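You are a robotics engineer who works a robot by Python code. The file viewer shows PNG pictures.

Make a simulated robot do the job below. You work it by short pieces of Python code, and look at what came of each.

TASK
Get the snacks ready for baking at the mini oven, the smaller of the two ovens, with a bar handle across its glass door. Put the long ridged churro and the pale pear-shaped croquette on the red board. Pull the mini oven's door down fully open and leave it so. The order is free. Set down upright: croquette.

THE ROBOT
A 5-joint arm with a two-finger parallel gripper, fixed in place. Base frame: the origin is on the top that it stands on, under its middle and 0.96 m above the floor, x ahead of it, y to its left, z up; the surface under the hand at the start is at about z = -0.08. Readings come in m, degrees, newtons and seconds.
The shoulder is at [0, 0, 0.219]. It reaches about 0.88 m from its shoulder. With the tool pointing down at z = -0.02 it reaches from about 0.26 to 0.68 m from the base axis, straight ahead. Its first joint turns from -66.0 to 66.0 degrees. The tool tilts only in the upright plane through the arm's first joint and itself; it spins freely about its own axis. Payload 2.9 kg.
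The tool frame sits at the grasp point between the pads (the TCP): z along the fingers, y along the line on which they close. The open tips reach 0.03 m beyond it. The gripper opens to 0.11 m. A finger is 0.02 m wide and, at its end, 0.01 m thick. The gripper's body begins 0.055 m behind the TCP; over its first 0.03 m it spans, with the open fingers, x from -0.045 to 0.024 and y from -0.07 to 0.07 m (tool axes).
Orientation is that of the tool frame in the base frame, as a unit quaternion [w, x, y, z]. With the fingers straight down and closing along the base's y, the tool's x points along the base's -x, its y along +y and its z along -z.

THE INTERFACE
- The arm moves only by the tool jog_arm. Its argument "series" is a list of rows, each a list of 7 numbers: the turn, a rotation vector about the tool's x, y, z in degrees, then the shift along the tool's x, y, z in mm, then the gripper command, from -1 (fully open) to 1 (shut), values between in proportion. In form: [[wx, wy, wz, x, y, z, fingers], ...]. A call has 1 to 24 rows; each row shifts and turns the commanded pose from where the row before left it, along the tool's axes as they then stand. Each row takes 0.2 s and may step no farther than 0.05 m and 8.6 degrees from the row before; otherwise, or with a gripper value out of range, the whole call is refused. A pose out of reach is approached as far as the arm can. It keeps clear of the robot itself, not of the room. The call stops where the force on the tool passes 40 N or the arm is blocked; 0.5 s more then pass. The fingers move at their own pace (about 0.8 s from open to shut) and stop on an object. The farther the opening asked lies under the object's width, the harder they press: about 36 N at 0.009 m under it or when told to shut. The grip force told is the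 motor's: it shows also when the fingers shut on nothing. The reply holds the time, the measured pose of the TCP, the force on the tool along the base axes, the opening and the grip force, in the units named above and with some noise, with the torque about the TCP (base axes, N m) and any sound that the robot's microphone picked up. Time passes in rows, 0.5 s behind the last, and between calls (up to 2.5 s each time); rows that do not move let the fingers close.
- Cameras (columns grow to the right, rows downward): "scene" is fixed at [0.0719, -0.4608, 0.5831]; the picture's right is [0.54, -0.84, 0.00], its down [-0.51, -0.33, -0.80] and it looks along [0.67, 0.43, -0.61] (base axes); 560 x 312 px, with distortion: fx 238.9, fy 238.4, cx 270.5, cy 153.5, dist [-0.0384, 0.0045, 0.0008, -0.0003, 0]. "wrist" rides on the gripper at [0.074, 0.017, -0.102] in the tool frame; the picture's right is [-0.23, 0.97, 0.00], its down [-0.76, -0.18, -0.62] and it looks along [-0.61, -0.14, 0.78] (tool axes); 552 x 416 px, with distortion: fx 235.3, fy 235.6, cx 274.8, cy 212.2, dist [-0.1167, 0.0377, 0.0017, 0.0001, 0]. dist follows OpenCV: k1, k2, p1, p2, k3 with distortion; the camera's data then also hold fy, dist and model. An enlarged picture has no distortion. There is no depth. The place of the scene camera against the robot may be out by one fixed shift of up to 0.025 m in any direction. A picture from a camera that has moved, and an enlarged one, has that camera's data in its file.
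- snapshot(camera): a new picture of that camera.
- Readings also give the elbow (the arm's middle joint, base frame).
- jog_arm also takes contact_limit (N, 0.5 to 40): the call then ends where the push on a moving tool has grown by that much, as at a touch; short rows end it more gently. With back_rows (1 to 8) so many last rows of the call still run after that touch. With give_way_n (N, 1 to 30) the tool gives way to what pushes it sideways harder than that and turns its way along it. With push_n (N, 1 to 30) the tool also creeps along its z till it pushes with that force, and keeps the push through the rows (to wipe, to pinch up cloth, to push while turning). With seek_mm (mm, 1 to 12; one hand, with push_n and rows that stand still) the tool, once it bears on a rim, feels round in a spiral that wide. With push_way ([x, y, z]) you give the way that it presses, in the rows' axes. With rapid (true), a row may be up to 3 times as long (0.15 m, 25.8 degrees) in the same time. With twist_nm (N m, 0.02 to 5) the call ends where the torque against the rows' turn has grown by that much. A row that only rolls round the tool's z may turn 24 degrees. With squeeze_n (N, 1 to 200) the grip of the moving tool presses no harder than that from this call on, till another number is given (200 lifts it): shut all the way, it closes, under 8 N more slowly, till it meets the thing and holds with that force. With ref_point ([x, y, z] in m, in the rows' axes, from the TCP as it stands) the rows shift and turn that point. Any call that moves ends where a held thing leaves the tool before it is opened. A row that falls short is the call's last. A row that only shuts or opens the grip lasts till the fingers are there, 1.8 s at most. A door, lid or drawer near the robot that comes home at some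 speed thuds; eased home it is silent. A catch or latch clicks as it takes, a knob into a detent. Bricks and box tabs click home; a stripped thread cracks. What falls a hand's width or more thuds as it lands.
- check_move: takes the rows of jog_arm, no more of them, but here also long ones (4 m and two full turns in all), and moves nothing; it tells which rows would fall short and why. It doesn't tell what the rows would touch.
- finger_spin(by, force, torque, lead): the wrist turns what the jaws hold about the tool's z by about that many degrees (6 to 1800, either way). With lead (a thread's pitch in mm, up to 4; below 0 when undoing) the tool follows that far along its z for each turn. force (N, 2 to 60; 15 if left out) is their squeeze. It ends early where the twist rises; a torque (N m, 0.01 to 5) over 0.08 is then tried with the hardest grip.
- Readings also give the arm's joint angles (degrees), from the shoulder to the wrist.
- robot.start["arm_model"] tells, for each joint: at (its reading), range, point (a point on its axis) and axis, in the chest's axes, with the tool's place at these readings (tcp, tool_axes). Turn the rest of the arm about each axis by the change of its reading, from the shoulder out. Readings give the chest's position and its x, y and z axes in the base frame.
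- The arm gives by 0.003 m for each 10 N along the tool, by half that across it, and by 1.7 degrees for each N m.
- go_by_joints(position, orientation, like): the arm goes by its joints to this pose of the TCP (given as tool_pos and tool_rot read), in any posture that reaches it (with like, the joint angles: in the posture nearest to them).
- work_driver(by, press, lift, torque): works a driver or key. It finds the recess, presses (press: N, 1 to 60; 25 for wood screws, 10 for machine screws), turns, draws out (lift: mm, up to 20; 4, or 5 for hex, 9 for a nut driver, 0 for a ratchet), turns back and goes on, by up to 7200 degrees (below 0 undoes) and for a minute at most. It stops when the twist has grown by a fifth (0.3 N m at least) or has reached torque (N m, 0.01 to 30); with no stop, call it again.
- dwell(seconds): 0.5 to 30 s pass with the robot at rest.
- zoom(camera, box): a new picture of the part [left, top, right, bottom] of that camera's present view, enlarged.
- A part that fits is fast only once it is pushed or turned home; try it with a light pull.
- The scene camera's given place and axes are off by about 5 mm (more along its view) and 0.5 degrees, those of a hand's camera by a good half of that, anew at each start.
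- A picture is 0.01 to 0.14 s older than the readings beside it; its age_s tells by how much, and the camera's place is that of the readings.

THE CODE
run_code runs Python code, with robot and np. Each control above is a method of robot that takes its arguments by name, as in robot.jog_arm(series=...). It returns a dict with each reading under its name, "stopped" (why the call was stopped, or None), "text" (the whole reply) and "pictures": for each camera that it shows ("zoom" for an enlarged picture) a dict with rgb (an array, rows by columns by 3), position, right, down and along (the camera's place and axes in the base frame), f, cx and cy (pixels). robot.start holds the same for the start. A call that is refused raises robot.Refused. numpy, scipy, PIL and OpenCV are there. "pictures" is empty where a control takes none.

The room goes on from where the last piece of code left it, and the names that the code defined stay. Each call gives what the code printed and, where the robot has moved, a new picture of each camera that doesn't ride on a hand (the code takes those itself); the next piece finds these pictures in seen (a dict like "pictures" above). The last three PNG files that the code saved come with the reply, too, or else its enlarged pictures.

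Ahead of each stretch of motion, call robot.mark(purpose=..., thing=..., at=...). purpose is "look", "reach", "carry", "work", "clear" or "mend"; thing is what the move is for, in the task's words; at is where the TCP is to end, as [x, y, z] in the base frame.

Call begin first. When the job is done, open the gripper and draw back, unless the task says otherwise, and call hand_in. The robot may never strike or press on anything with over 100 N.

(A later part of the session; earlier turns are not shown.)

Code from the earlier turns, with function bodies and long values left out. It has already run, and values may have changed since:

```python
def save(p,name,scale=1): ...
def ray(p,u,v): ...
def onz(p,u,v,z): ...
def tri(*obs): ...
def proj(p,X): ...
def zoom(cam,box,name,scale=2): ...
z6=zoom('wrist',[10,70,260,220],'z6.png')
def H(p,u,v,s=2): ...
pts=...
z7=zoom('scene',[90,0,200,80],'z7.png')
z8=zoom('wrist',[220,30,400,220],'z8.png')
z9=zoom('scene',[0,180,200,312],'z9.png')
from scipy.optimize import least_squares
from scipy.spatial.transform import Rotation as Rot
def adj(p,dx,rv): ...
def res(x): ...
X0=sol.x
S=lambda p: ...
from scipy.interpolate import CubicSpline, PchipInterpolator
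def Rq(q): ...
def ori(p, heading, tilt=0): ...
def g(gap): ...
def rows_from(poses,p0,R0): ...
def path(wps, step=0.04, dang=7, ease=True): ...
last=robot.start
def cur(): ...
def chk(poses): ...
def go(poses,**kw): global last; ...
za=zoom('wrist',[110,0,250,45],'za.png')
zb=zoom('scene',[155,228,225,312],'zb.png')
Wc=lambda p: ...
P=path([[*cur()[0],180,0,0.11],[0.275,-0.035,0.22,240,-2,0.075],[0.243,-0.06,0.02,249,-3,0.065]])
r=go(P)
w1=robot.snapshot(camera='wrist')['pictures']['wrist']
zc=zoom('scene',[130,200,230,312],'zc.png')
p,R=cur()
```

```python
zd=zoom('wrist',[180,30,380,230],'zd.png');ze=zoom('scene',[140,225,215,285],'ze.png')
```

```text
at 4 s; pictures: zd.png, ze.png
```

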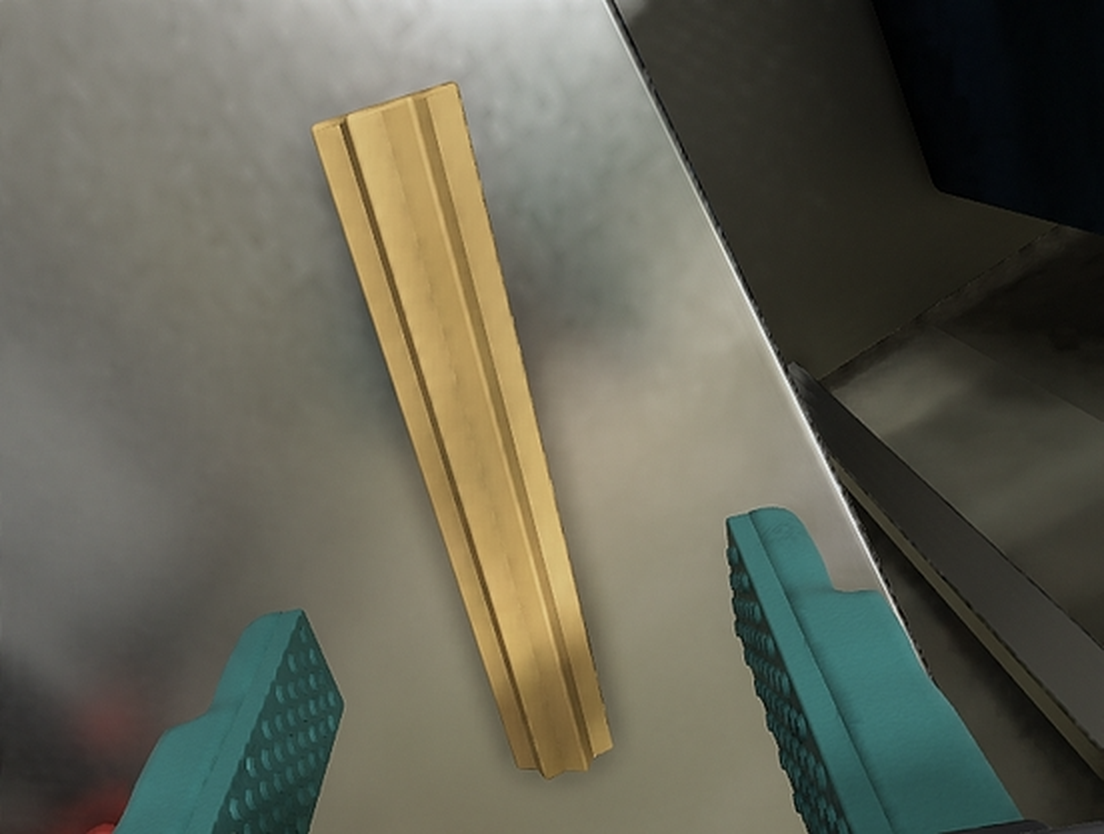

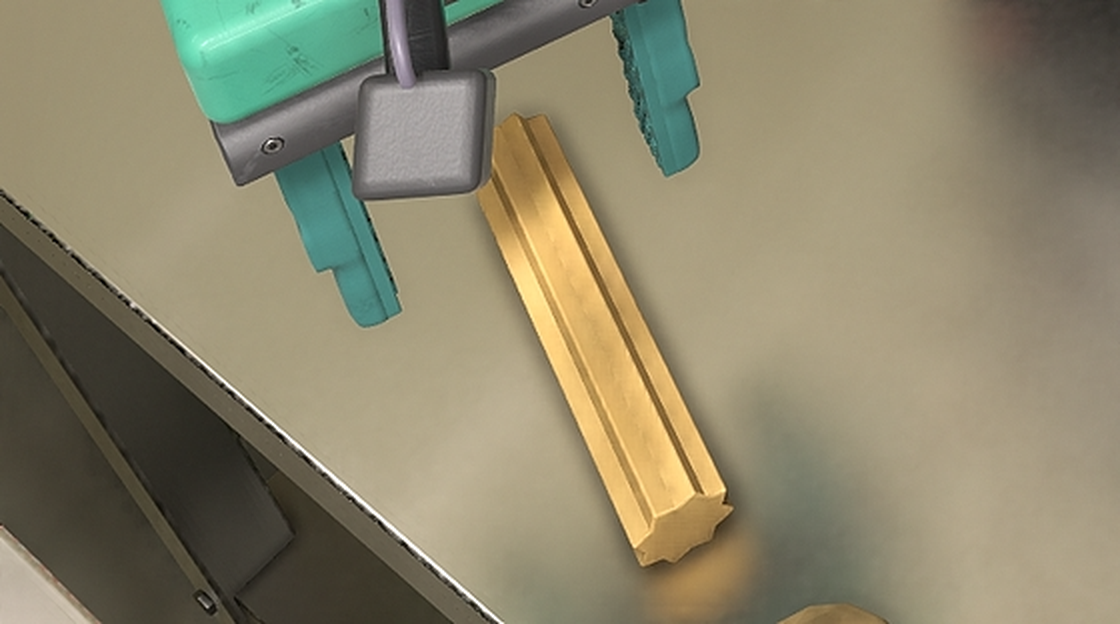

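```python
pose0=(np.array(robot.start['tool_pos']),Rq(robot.start['tool_rot']),0.1101);pose1=(*cur(),0.0664)
def adjW(p,dx,rv):
    M=np.stack([p['right'],p['down'],p['along']],1)
    return adj(p,M@dx,M@rv)
def isS(p): return abs(p['position'][1]+0.4608)<1e-4 and abs(p['position'][2]-0.5831)<1e-4
def A(p,x): return adj(p,x[:3],x[3:6]) if isS(p) else adjW(p,x[6:9],x[9:12])
fing=[(H(z7,436,466),pose0,1,1),(H(z7,493,452),pose0,-1,1),(H(z7,661,528),pose0,1,-1),
(H(ze,401,313),pose1,1,1),(H(ze,667,177),pose1,1,-1),
(H(zd,727,519),pose1,1,1),(H(zd,302,610),pose1,1,-1),(H(zd,344,705),pose1,-1,-1),
(H(z6,801,581),pose0,1,-1),(H(z6,852,674),pose0,-1,-1),(H(z8,756,513),pose0,1,1)]
PT={k:v for k,v in pts.items() if k not in('board3','cha','chb','tip')}
PT['tip']=(H(zb,640,432),H(za,119,130))
PT['An']=(H(ze,694,490),H(zd,346,117),H(za,455,158))
PT['Af']=(H(ze,516,113),H(zd,547,778),H(za,979,242))
PT['Bn']=(H(ze,655,515),H(zd,414,95),H(za,448,105))
PT['Bf']=(H(zb,412,72),H(zd,586,771),H(za,980,192))
def res2(x,v=False):
    r=[]
    for (p,u,vv),(t,R,gap),sx,sy in fing:
        X=t+R.apply([sx*(0.01+x[12]),sy*(gap/2+x[13]),0.03+x[14]])
        o,d=ray(A(p,x),u,vv); e=np.cross(X-o,d); r+=list(e/(0.001 if isS(p) else 0.0005))
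        if v: print('f',np.linalg.norm(e).round(4),end=' ')
    P={}
    for k,obs in PT.items():
        ob=[(A(p,x),u,vv) for p,u,vv in obs];X,e=tri(*ob);P[k]=X
        if v: print(k,X,e)
        for o_ in ob:
            o,d=ray(*o_); r+=list(np.cross(X-o,d)/0.001)
    for a,b in(('hL','hR'),('postL','postR'),('doorTL','doorTR'),('board','board2'),('An','Af'),('Bn','Bf')): r.append((P[a][2]-P[b][2])/0.002)
    r+=list((P['doorTL']-P['doorBL'])[:2]/0.003)
    r+=list(x[:3]/0.015)+list(x[3:6]/0.007)+list(x[6:9]/0.003)+list(x[9:12]/0.005)+list(x[12:15]/0.002)
    return np.array(r)
sol=least_squares(res2,np.zeros(15),x_scale=0.01);X1=sol.x;print(X1,sol.cost);res2(X1,True)
C=lambda p:A(p,X1)
for z in(-0.08,-0.085,-0.09,-0.095):
    print(z,onz(*H(C(w1),560,2),z),onz(*H(C(w1),715,300),z),onz(*H(C(zb),2,56),z),onz(*H(C(zb),655,620),z),onz(*H(C(za),2,92),z),onz(*H(C(za),250,2),z))
```

```text
[ 0.0106 -0.0051 -0.015  -0.0009 -0.0074  0.0044  0.0019  0.0017  0.0032
  0.001  -0.0016 -0.0015 -0.0004  0.0011 -0.0009] 13.588077153054915
f 0.0006 f 0.0005 f 0.0001 f 0.0008 f 0.0005 f 0.0007 f 0.0006 f 0.0006 f 0.0007 f 0.0005 f 0.0007 hL [ 0.3737 -0.0801  0.158 ] [0.0008, 0.0008]
hR [ 0.3724 -0.3163  0.1607] [0.0001, 0.0001]
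postL [ 0.4108 -0.1008  0.1583] [0.0001, 0.0001]
postR [ 0.4111 -0.2955  0.1583] [0.0002, 0.0002]
doorTL [ 0.4136 -0.0253  0.1743] [0.0005, 0.0005]
doorTR [ 0.4142 -0.379   0.1754] [0.0001, 0.0001]
doorBL [ 0.4128 -0.026  -0.0572] [0.0006, 0.0006]
bodyTL [ 0.4289 -0.0219  0.1771] [0.0002, 0.0002]
bodyTR [ 0.4175 -0.4587  0.1771] [0.0001, 0.0001]
board [ 0.3931 -0.0407 -0.0733] [0.0009, 0.0009]
board2 [ 0.3973  0.2972 -0.0738] [0.0003, 0.0003]
tip [ 0.2081 -0.1921 -0.0181] [0.0003, 0.0003]
An [ 0.2264 -0.1265 -0.0544] [0.0002, 0.0005, 0.0003]
Af [ 0.2744  0.004  -0.0554] [0.0002, 0.0002, 0.0001]
Bn [ 0.2163 -0.1228 -0.0547] [0.0004, 0.0008, 0.0004]
Bf [ 0.2647  0.0079 -0.0547] [0.0005, 0.0006, 0.0001]
-0.08 [ 0.1812 -0.1336 -0.08  ] [ 0.181  -0.0014 -0.08  ] [ 0.1802  0.1823 -0.08  ] [ 0.1817 -0.2113 -0.08  ] [ 0.1826 -0.2487 -0.08  ] [ 0.1824 -0.1721 -0.08  ]
-0.085 [ 0.1806 -0.1339 -0.085 ] [ 0.1804  0.0015 -0.085 ] [ 0.181   0.1873 -0.085 ] [ 0.1824 -0.2094 -0.085 ] [ 0.1815 -0.2514 -0.085 ] [ 0.1814 -0.1741 -0.085 ]
-0.09 [ 0.18   -0.1342 -0.09  ] [ 0.1798  0.0044 -0.09  ] [ 0.1817  0.1923 -0.09  ] [ 0.1832 -0.2074 -0.09  ] [ 0.1805 -0.254  -0.09  ] [ 0.1803 -0.1762 -0.09  ]
-0.095 [ 0.1794 -0.1346 -0.095 ] [ 0.1792  0.0073 -0.095 ] [ 0.1825  0.1973 -0.095 ] [ 0.184  -0.2055 -0.095 ] [ 0.1794 -0.2567 -0.095 ] [ 0.1792 -0.1782 -0.095 ]
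at 4 s; pictures: none, as the robot has not moved
```

```python
P=path([[*cur()[0],249,-3,0.065],[0.2455,-0.0593,-0.047,249.7,-1.5,0.05]],step=0.025)
chk(P)
robot.mark(purpose='reach',thing='churro',at=[0.2455,-0.0593,-0.047])
r=go(P)
if not r['stopped'] and np.linalg.norm(r['contact_force'])<3:
    last=robot.jog_arm(series=[[0,0,0,0,0,0,1]],squeeze_n=10);print(last['text'])
def ws(name='w.png'):
    p=robot.snapshot(camera='wrist')['pictures']['wrist'];save(p,name,2);return C(p)
w2=ws();_=zoom('scene',[130,200,230,312],'zc.png')
```

```text
5 every row is in reach
clock: 5.3
tool_pos: [0.2456, -0.0598, -0.0452]
tool_rot: [-0.01, -0.571, 0.821, 0.01]
contact_force: [0.6, 0.1, 0.3]
moment: [0.0, 0.0, 0.0]
finger_gap: 0.052
finger_force: 0.1
joint angles: [13.8, 32.0, 0.0, 143.8, 0.0, 5.8, -83.3]
elbow: [0.1992, -0.0514, 0.4926]
joints allow a turn about the tool's z of: [250.0, -80.0]
chest position: [0.0001, 0.0006, 0.2189]
chest axes: [[1.0, 0.0, 0.0], [0.0, 1.0, 0.0], [0.0, 0.0, 1.0]]
clock: 7.7
tool_pos: [0.2455, -0.0596, -0.0454]
tool_rot: [-0.01, -0.571, 0.821, 0.01]
contact_force: [-0.9, -0.3, -0.6]
mean force: [0.03, -0.19, 0.22]
moment: [-0.01, -0.02, 0.01]
finger_gap: 0.0251
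finger_force: 9.5
joint angles: [13.7, 32.1, 0.0, 143.8, 0.0, 5.7, -83.3]
elbow: [0.1992, -0.0514, 0.4926]
joints allow a turn about the tool's z of: [250.0, -80.0]
chest position: [0.0001, 0.0006, 0.2189]
chest axes: [[1.0, 0.0, 0.0], [0.0, 1.0, 0.0], [0.0, 0.0, 1.0]]
at 8 s; pictures: scene, w.png, zc.png
```

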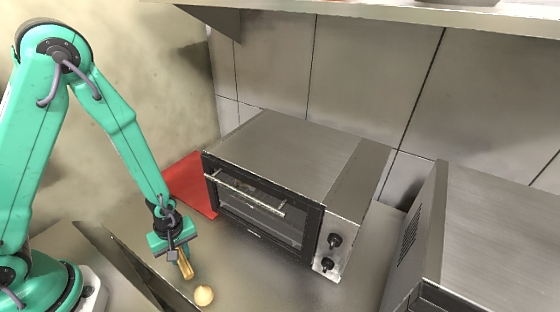

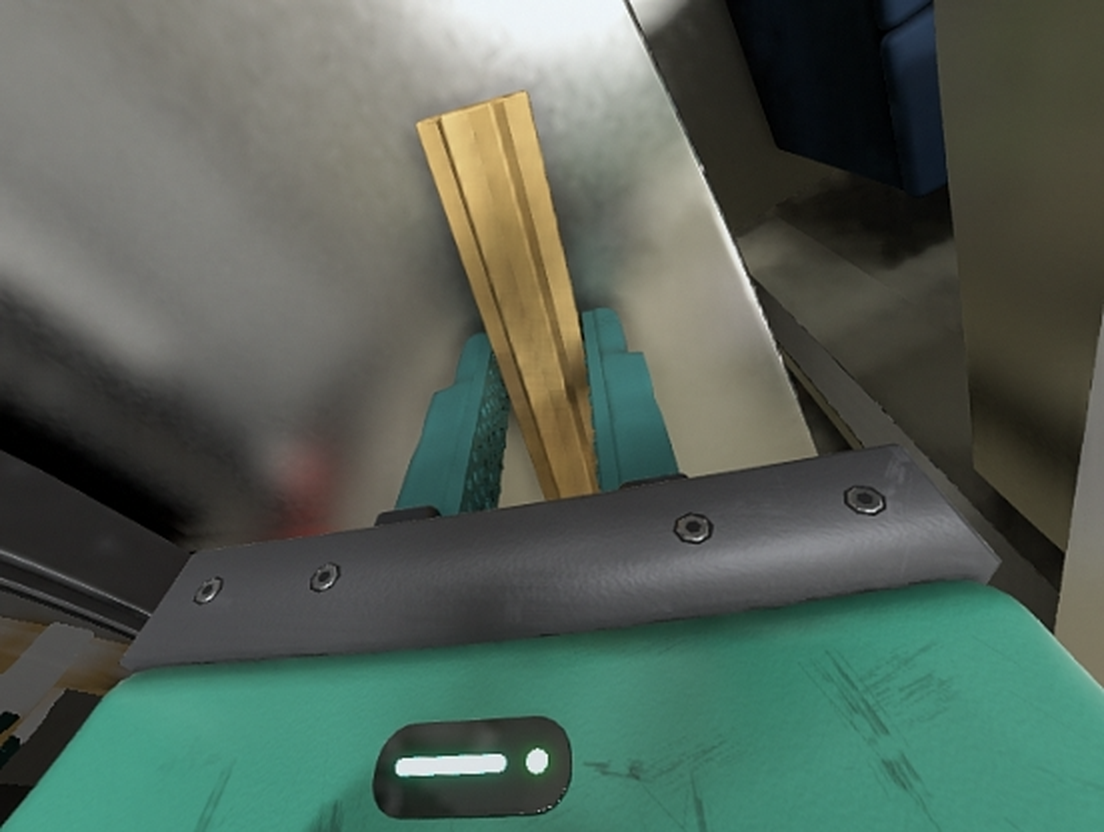

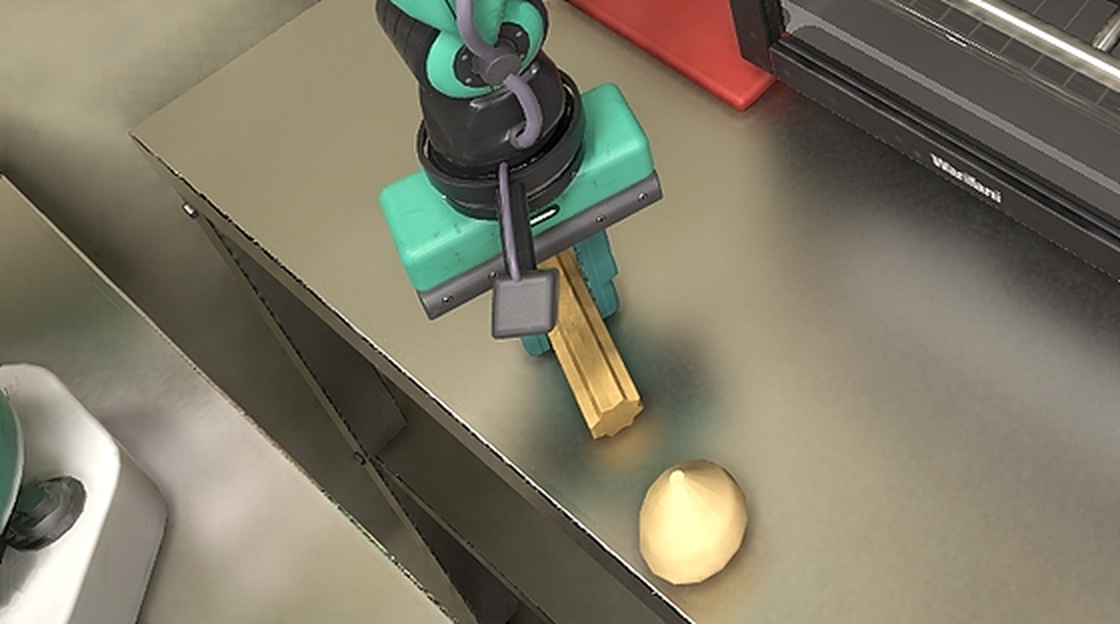

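```python
print(onz(*H(C(z8),357,630),-0.072),onz(*H(C(z8),752,553),-0.072))
P=path([[*cur()[0],249.7,-1.5,0],[0.258,-0.05,-0.005,251,-2,0],[0.31,0.09,0.025,266,-1.5,0],[0.42,0.14,0.025,270,-1.5,0],[0.535,0.14,0.005,270,-1.5,0],[0.555,0.14,-0.026,270,-1.5,0]],step=0.036)
chk(P)
robot.mark(purpose='carry',thing='churro',at=[0.555,0.14,-0.036])
r=go(P)
if not r['stopped']:
    p,R=cur()
    r=go([(p+[0,0,-0.003*i],R,1) for i in range(1,7)],contact_limit=2.5)
w3=ws();_=zoom('scene',[130,100,260,230],'zc.png')
```

```text
[ 0.6298 -0.0197 -0.072 ] [ 0.6338  0.2592 -0.072 ]
15 every row is in reach
clock: 11.2
tool_pos: [0.5557, 0.1412, -0.026]
tool_rot: [-0.009, -0.707, 0.707, 0.005]
contact_force: [0.0, 0.1, -1.0]
moment: [0.01, -0.03, 0.02]
finger_gap: 0.025
finger_force: 9.6
joint angles: [-14.3, 57.4, 0.0, 74.0, 0.0, 49.8, -75.6]
elbow: [0.2934, 0.0733, 0.3784]
joints allow a turn about the tool's z of: [240.0, -90.0]
chest position: [0.0001, 0.0006, 0.2189]
chest axes: [[1.0, 0.0, 0.0], [0.0, 1.0, 0.0], [0.0, 0.0, 1.0]]
clock: 12.8
tool_pos: [0.5555, 0.1405, -0.0347]
tool_rot: [-0.008, -0.707, 0.708, 0.005]
contact_force: [-0.1, 0.4, 0.7]
moment: [0.04, 0.0, 0.03]
finger_gap: 0.025
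finger_force: 9.9
joint angles: [-14.2, 58.3, 0.0, 73.7, 0.0, 49.0, -75.7]
elbow: [0.2947, 0.0779, 0.3724]
joints allow a turn about the tool's z of: [240.0, -90.0]
chest position: [0.0001, 0.0006, 0.2189]
chest axes: [[1.0, 0.0, 0.0], [0.0, 1.0, 0.0], [0.0, 0.0, 1.0]]
stopped in row 5: the force on the tool changed by as much as was asked; the commanded pose now lies on the row's line, as far along as the tool got
at 13 s; pictures: scene, w.png, zc.png
```

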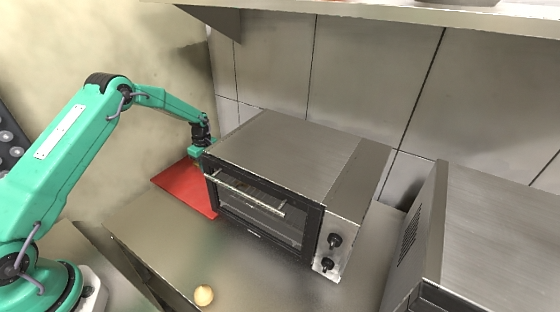

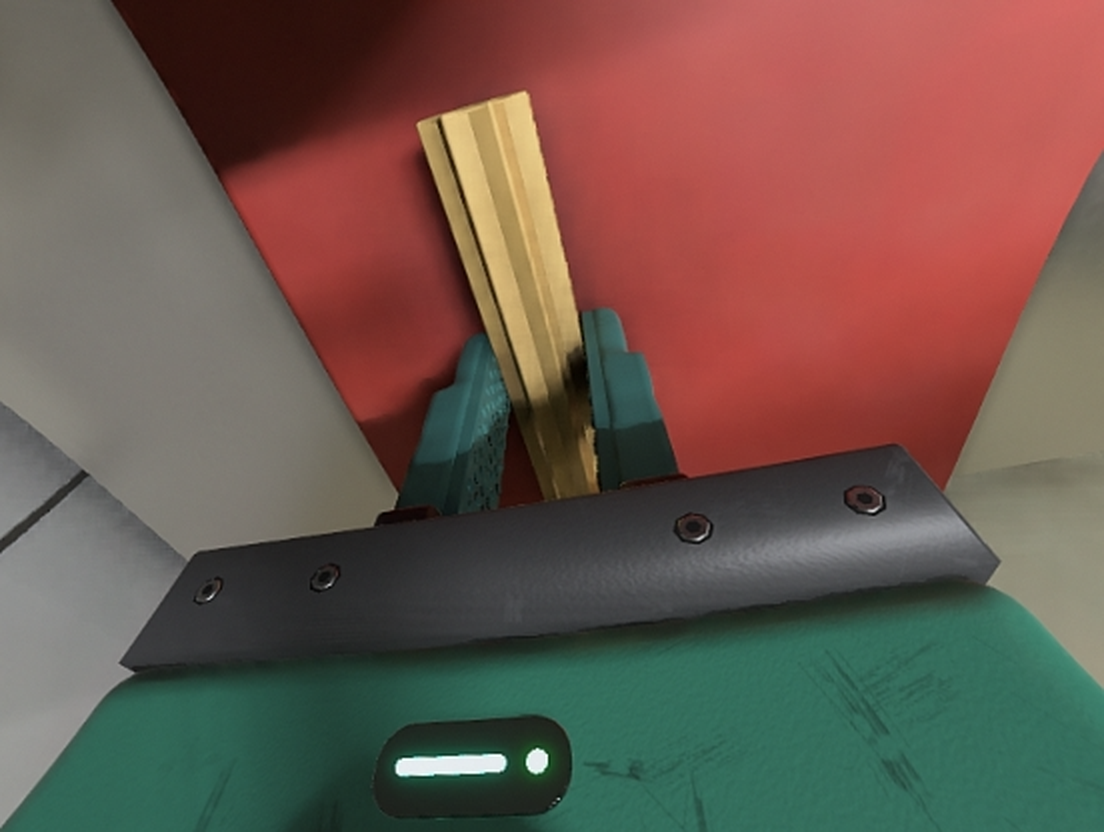

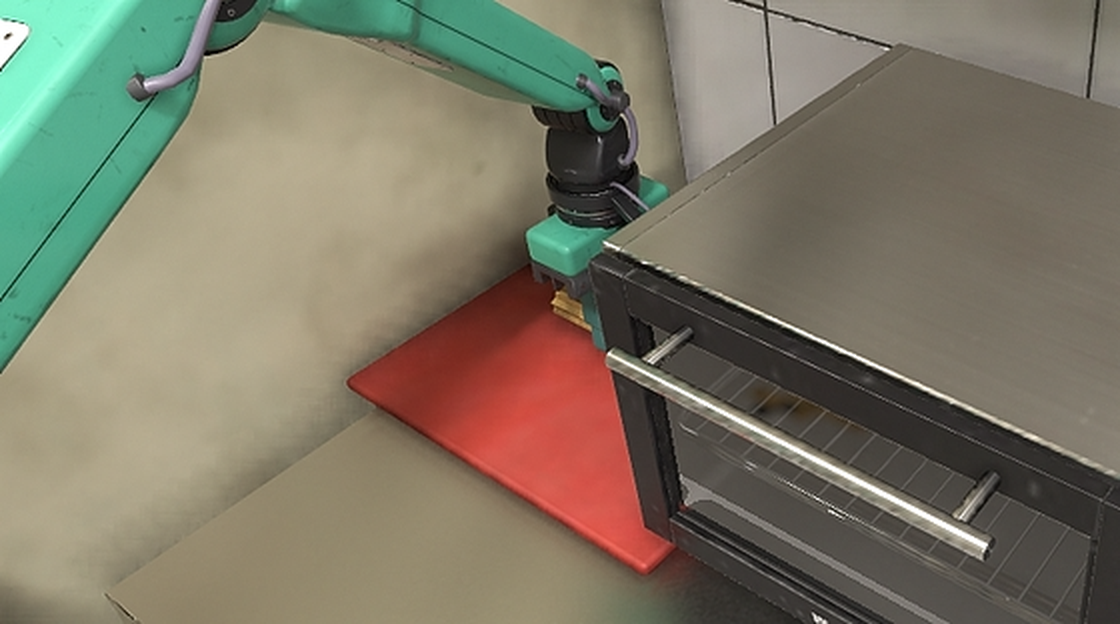

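```python
p,R=cur()
robot.mark(purpose='clear',thing='churro',at=[0.552,0.14,0.02])
P=[(p,R,g(0.055))]+path([[*p,270,-1.3,0.055],[0.553,0.14,0.02,270,-1,0.06]],step=0.03)
r=go(P)
w4=ws('w4.png')
robot.mark(purpose='reach',thing='croquette',at=[0.208,-0.192,-0.046])
P=path([[*cur()[0],270,-1,0.06],[0.43,0.135,0.05,270,0,0.08],[0.315,0.075,0.065,265,0,0.085],[0.268,-0.09,0.07,248,0,0.085],[0.2081,-0.1921,0.04,235,0,0.085]],step=0.042)
chk(P);r=go(P)
w5=ws('w5.png');zf=zoom('scene',[150,230,250,312],'zf.png')
```

```text
clock: 14.7
tool_pos: [0.5527, 0.1392, 0.0218]
tool_rot: [-0.008, -0.707, 0.708, 0.005]
contact_force: [0.5, -0.1, -0.2]
moment: [-0.02, 0.02, -0.02]
finger_gap: 0.0593
finger_force: 0.0
joint angles: [-14.1, 52.0, 0.0, 75.5, 0.0, 53.5, -75.8]
elbow: [0.2773, 0.0719, 0.4046]
joints allow a turn about the tool's z of: [240.0, -90.0]
chest position: [0.0001, 0.0006, 0.2189]
chest axes: [[1.0, 0.0, 0.0], [0.0, 1.0, 0.0], [0.0, 0.0, 1.0]]
15 every row is in reach
clock: 18.2
tool_pos: [0.207, -0.1926, 0.0383]
tool_rot: [0.0, -0.462, 0.887, 0.0]
contact_force: [0.6, -0.4, 0.8]
moment: [0.02, 0.02, 0.01]
finger_gap: 0.0844
finger_force: 0.0
joint angles: [42.9, 15.5, 0.0, 140.6, 0.0, 23.9, -98.0]
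elbow: [0.0852, -0.0815, 0.5389]
joints allow a turn about the tool's z of: [270.0, -70.0]
chest position: [0.0001, 0.0006, 0.2189]
chest axes: [[1.0, 0.0, 0.0], [0.0, 1.0, 0.0], [0.0, 0.0, 1.0]]
at 18 s; pictures: scene, w4.png, w5.png, zf.png
```

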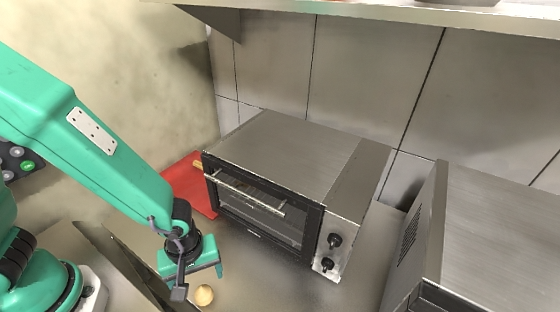

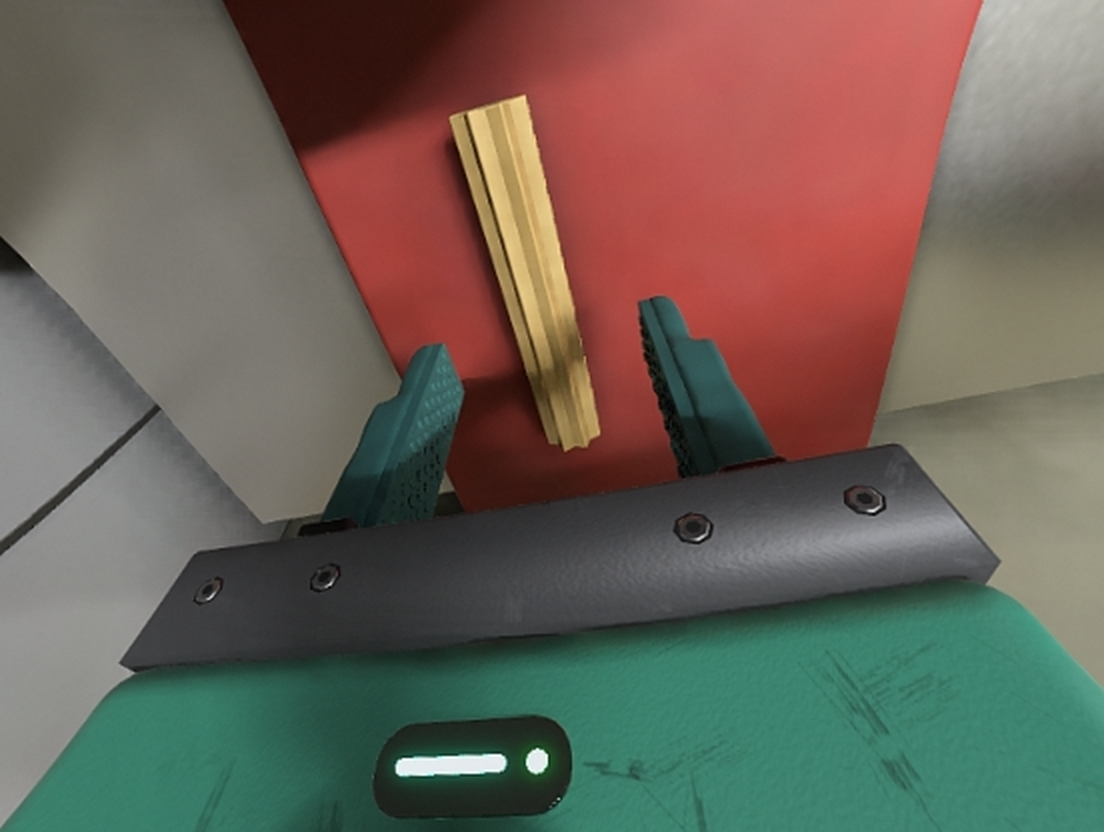

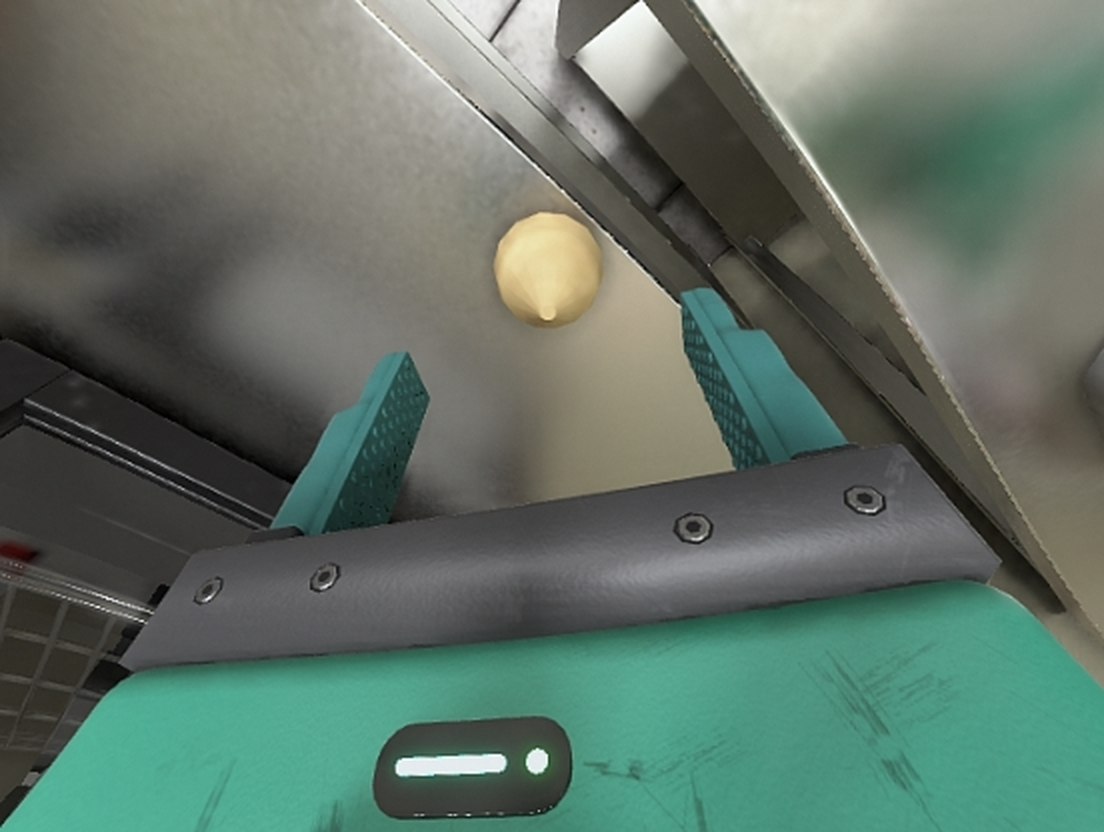

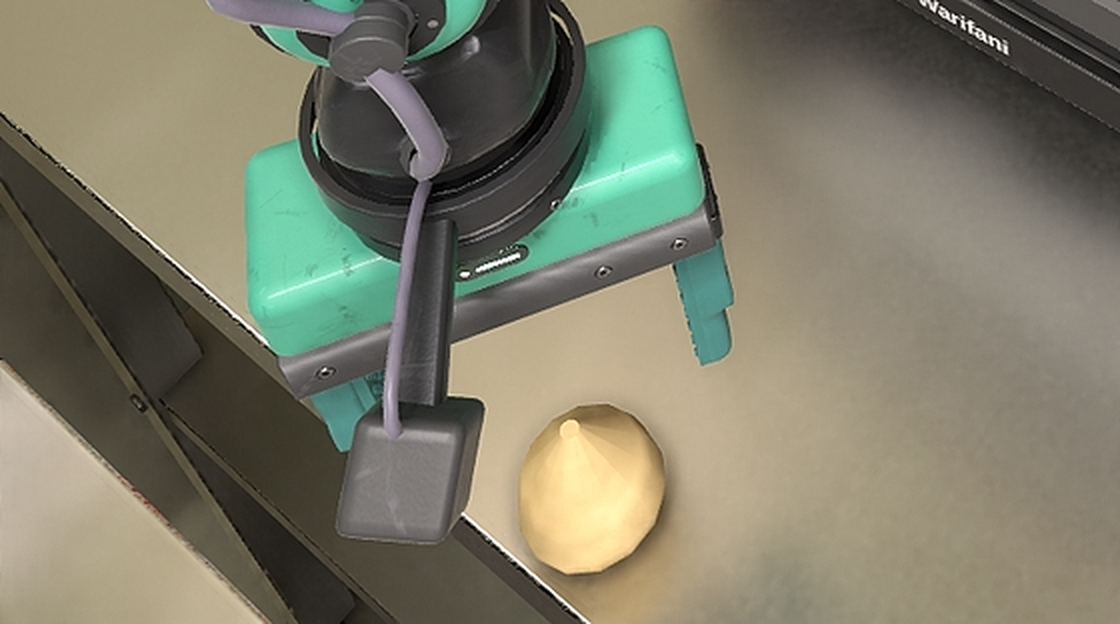

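```python
print(tri(H(w5,547,315),H(C(zf),569,428),H(C(za),119,130)))
print(tri(H(w5,548,270),H(C(zf),592,489)))
print(np.linalg.norm(onz(*H(w5,494,268),-0.06)-onz(*H(w5,602,268),-0.06)))
print(onz(*H(C(z9),417,174),0),onz(*H(C(z9),872,620),0),onz(*H(w5,800,140),0))
```

```text
(array([ 0.2085, -0.1922, -0.0176]), [0.0009, 0.0008, 0.0002])
(array([ 0.2071, -0.1941, -0.0576]), [0.0005, 0.0005])
0.047189129019429475
[0.119  0.2783 0.    ] [ 0.1193 -0.1818  0.    ] [ 0.1178 -0.1822  0.    ]
at 18 s; pictures: none, as the robot has not moved
```

```python
robot.mark(purpose='reach',thing='croquette',at=[0.2078,-0.193,-0.044])
P=path([[*cur()[0],235,0,0.085],[0.2078,-0.193,-0.044,235,0,0.076]],step=0.027)
r=go(P)
if not r['stopped'] and np.linalg.norm(r['contact_force'])<3:
    last=robot.jog_arm(series=[[0,0,0,0,0,0,1]],squeeze_n=10);print(last['text'])
w6=ws();_=zoom('scene',[150,230,250,312],'zc.png')
```

```text
clock: 19.9
tool_pos: [0.2076, -0.1908, -0.0432]
tool_rot: [-0.001, -0.463, 0.887, 0.002]
contact_force: [0.2, -0.5, -0.4]
moment: [-0.02, -0.02, 0.01]
finger_gap: 0.075
finger_force: 0.0
joint angles: [42.5, 32.5, 0.0, 139.4, 0.0, 8.3, -97.5]
elbow: [0.1543, -0.1408, 0.4916]
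joints allow a turn about the tool's z of: [270.0, -70.0]
chest position: [0.0001, 0.0006, 0.2189]
chest axes: [[1.0, 0.0, 0.0], [0.0, 1.0, 0.0], [0.0, 0.0, 1.0]]
clock: 22.3
tool_pos: [0.2076, -0.1907, -0.0432]
tool_rot: [-0.001, -0.463, 0.887, 0.002]
contact_force: [0.0, 0.0, 1.6]
mean force: [0.05, 0.02, -0.03]
moment: [-0.02, -0.02, 0.01]
finger_gap: 0.0472
finger_force: 6.4
joint angles: [42.5, 32.5, 0.0, 139.4, 0.0, 8.3, -97.5]
elbow: [0.1543, -0.1408, 0.4916]
joints allow a turn about the tool's z of: [270.0, -70.0]
chest position: [0.0001, 0.0006, 0.2189]
chest axes: [[1.0, 0.0, 0.0], [0.0, 1.0, 0.0], [0.0, 0.0, 1.0]]
at 22 s; pictures: scene, w.png, zc.png
```

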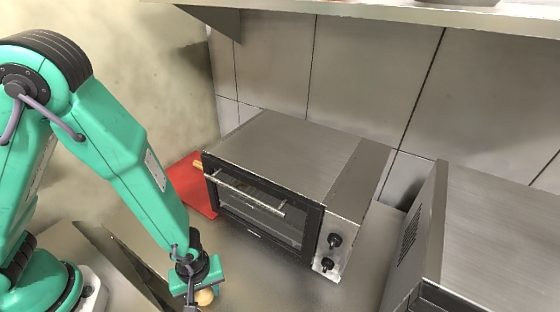

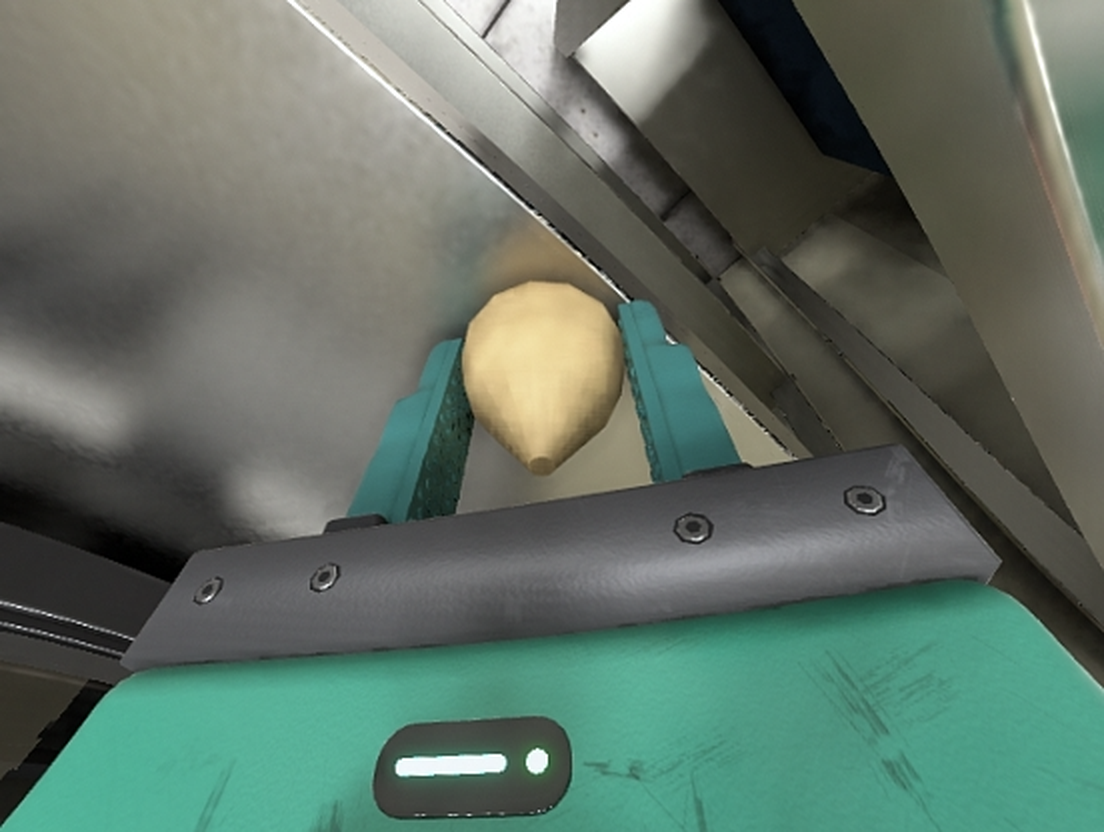

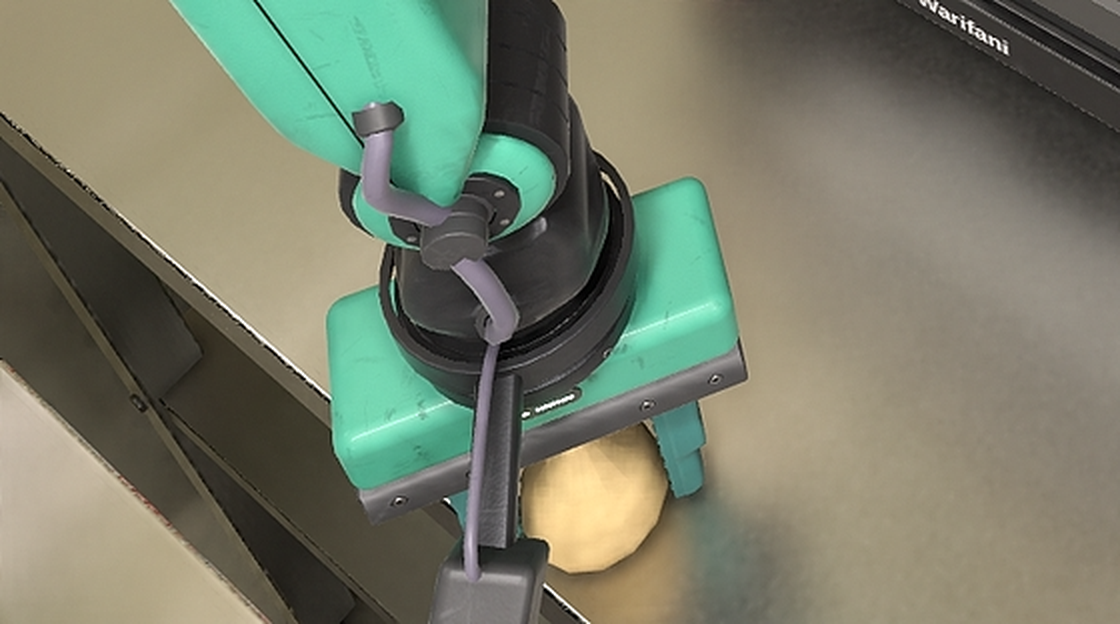

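```python
P=path([[*cur()[0],235,0,0],[0.213,-0.187,-0.01,236,0,0],[0.275,-0.06,0.015,252,0,0],[0.335,0.09,0.015,268,0,0],[0.435,0.14,0.005,270,0,0],[0.458,0.142,-0.023,270,0,0]],step=0.034)
chk(P)
robot.mark(purpose='carry',thing='croquette',at=[0.458,0.142,-0.033])
r=go(P)
w7=ws();_=zoom('scene',[140,130,230,220],'zc.png')
```

```text
16 every row is in reach
clock: 26.0
tool_pos: [0.458, 0.1419, -0.0238]
tool_rot: [0.0, -0.705, 0.709, 0.0]
contact_force: [-0.1, 0.0, 0.1]
moment: [0.01, -0.01, -0.02]
finger_gap: 0.0469
finger_force: 6.7
joint angles: [-17.0, 45.0, 0.0, 99.9, 0.0, 35.0, -72.6]
elbow: [0.2496, 0.0753, 0.4384]
joints allow a turn about the tool's z of: [240.0, -100.0]
chest position: [0.0001, 0.0006, 0.2189]
chest axes: [[1.0, 0.0, 0.0], [0.0, 1.0, 0.0], [0.0, 0.0, 1.0]]
at 26 s; pictures: scene, w.png, zc.png
```

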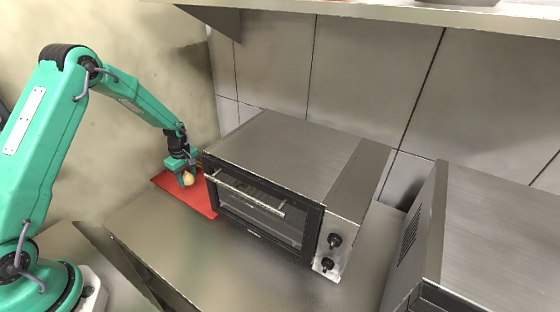

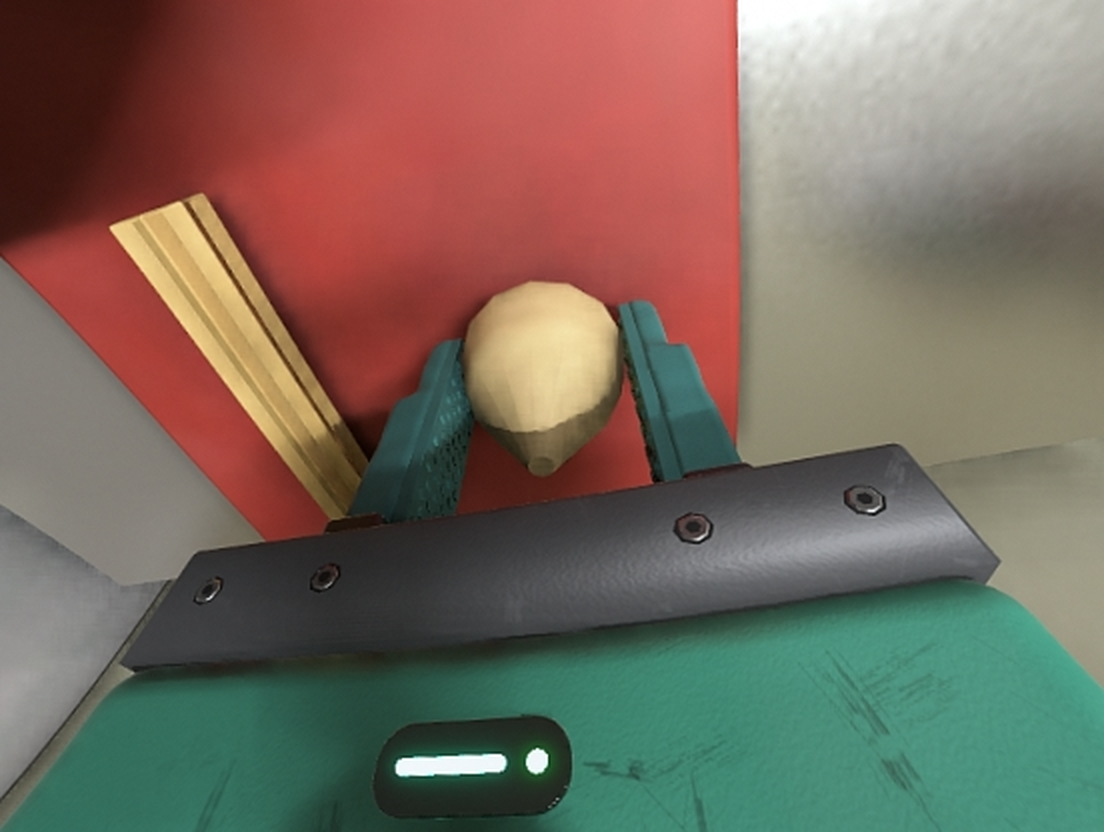

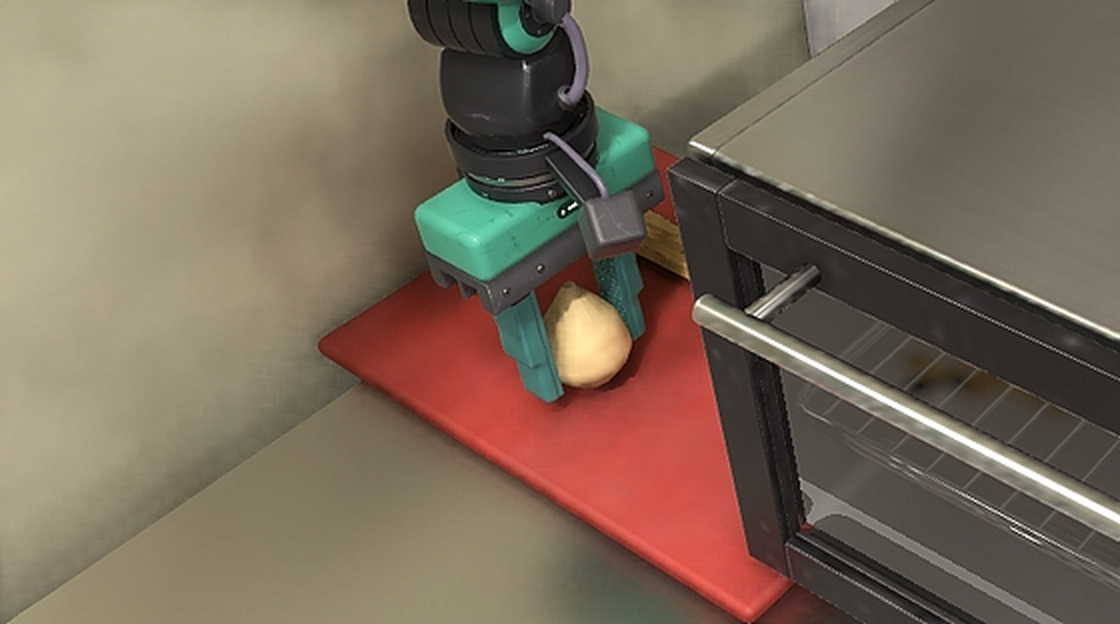

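```python
p,R=cur()
r=go([(p+[0,0,-0.0025*i],R,1) for i in range(1,7)],contact_limit=2.0)
p,R=cur()
if r['stopped'] and p[2]<-0.030:
    robot.mark(purpose='clear',thing='croquette',at=[p[0],p[1],0.06])
    P=[(p,R,g(0.075))]+path([[*p,270,0,0.075],[p[0],p[1],0.06,270,0,0.075]],step=0.035)
    r=go(P)
w8=ws();zg=zoom('scene',[140,130,230,220],'zc.png');zh=zoom('scene',[280,230,350,290],'zh.png')
```

```text
clock: 27.7
tool_pos: [0.4613, 0.1396, -0.0315]
tool_rot: [0.001, -0.705, 0.709, -0.001]
contact_force: [0.1, -0.9, -0.7]
moment: [0.0, -0.03, 0.02]
finger_gap: 0.0469
finger_force: 6.2
joint angles: [-16.9, 46.1, 0.0, 99.6, 0.0, 34.1, -72.7]
elbow: [0.2563, 0.0792, 0.4337]
joints allow a turn about the tool's z of: [240.0, -100.0]
chest position: [0.0001, 0.0006, 0.2189]
chest axes: [[1.0, 0.0, 0.0], [0.0, 1.0, 0.0], [0.0, 0.0, 1.0]]
stopped in row 6: the force on the tool changed by as much as was asked; the commanded pose now lies on the row's line, as far along as the tool got
clock: 29.8
tool_pos: [0.4592, 0.1399, 0.0597]
tool_rot: [-0.002, 0.708, -0.706, 0.002]
contact_force: [0.4, 0.2, 0.4]
moment: [-0.01, 0.01, -0.02]
finger_gap: 0.0753
finger_force: 0.0
joint angles: [-16.9, 34.9, 0.0, 100.2, 0.0, 44.8, -73.2]
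elbow: [0.2057, 0.0646, 0.4776]
joints allow a turn about the tool's z of: [240.0, -90.0]
chest position: [0.0001, 0.0006, 0.2189]
chest axes: [[1.0, 0.0, 0.0], [0.0, 1.0, 0.0], [0.0, 0.0, 1.0]]
at 30 s; pictures: scene, w.png, zc.png, zh.png
```

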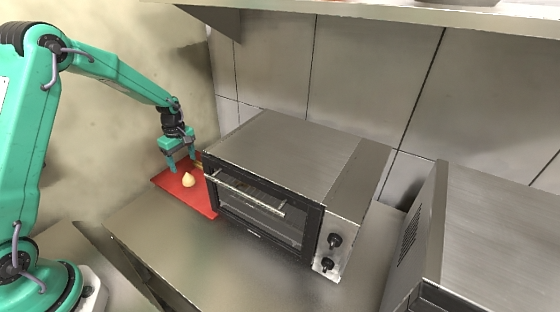

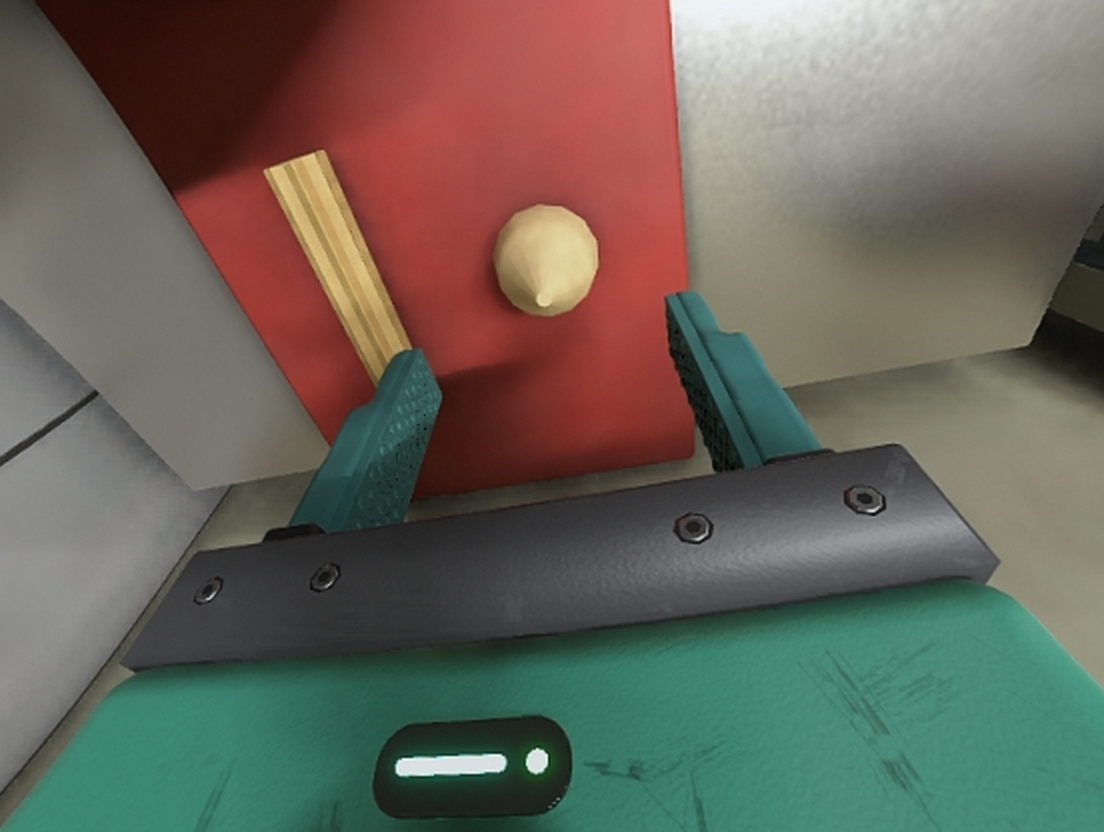

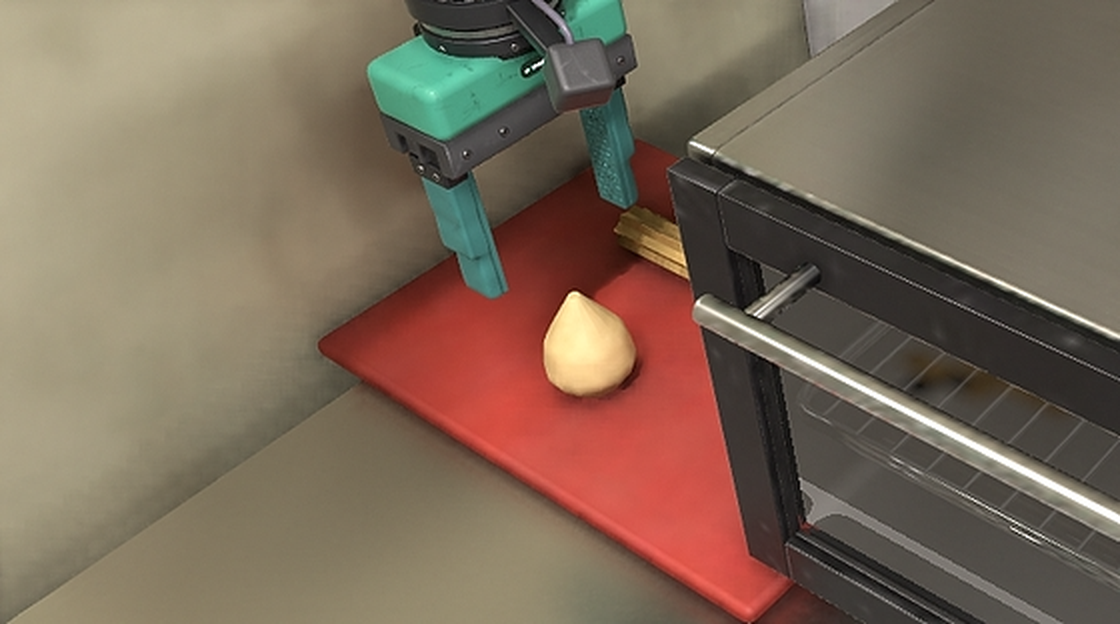

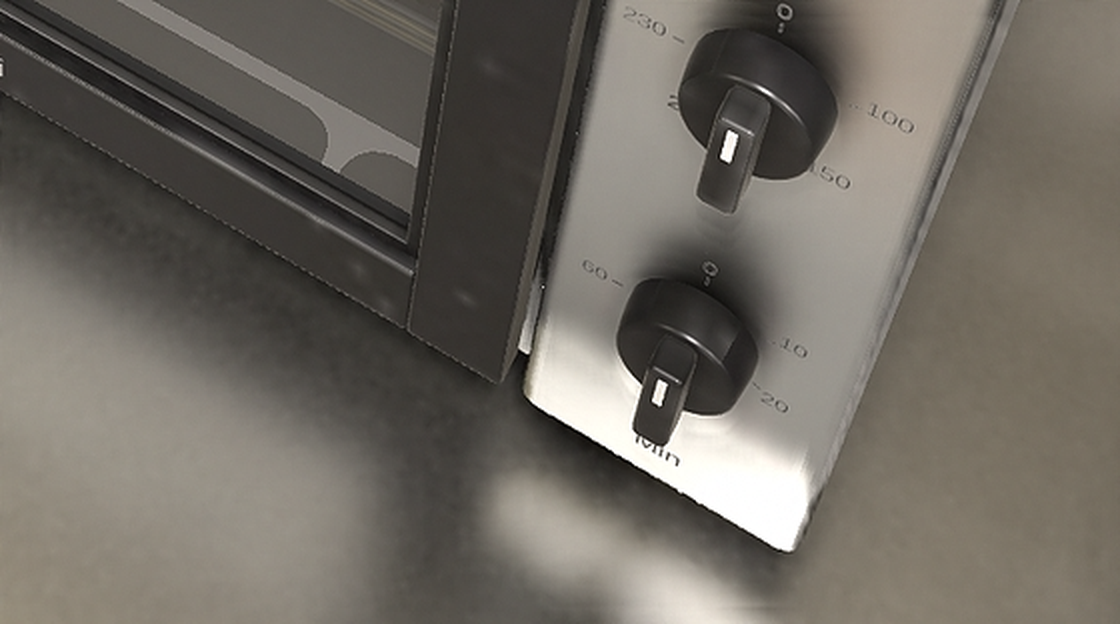

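```python
robot.mark(purpose='reach',thing="mini oven's door handle",at=[0.373,-0.2,0.175])
P=path([[*cur()[0],270,0,0.075],[0.42,0.11,0.19,270,0,0.05],[0.38,0.0,0.248,270,0,0.034],[0.373,-0.15,0.245,270,0,0.032],[0.373,-0.2,0.222,270,0,0.032]],step=0.042)
chk(P);r=go(P)
w9=ws();zi=zoom('scene',[190,110,330,225],'zi.png')
```

```text
13 every row is in reach
clock: 32.9
tool_pos: [0.3757, -0.2001, 0.2224]
tool_rot: [0.002, 0.708, -0.706, -0.004]
contact_force: [0.0, 0.4, 0.3]
moment: [-0.02, -0.01, -0.01]
finger_gap: 0.0331
finger_force: 0.1
joint angles: [28.0, 13.3, 0.0, 102.0, 0.0, 65.2, -118.2]
elbow: [0.0939, -0.0491, 0.5445]
joints allow a turn about the tool's z of: [290.0, -50.0]
chest position: [0.0001, 0.0006, 0.2189]
chest axes: [[1.0, 0.0, 0.0], [0.0, 1.0, 0.0], [0.0, 0.0, 1.0]]
at 33 s; pictures: scene, w.png, zi.png
```

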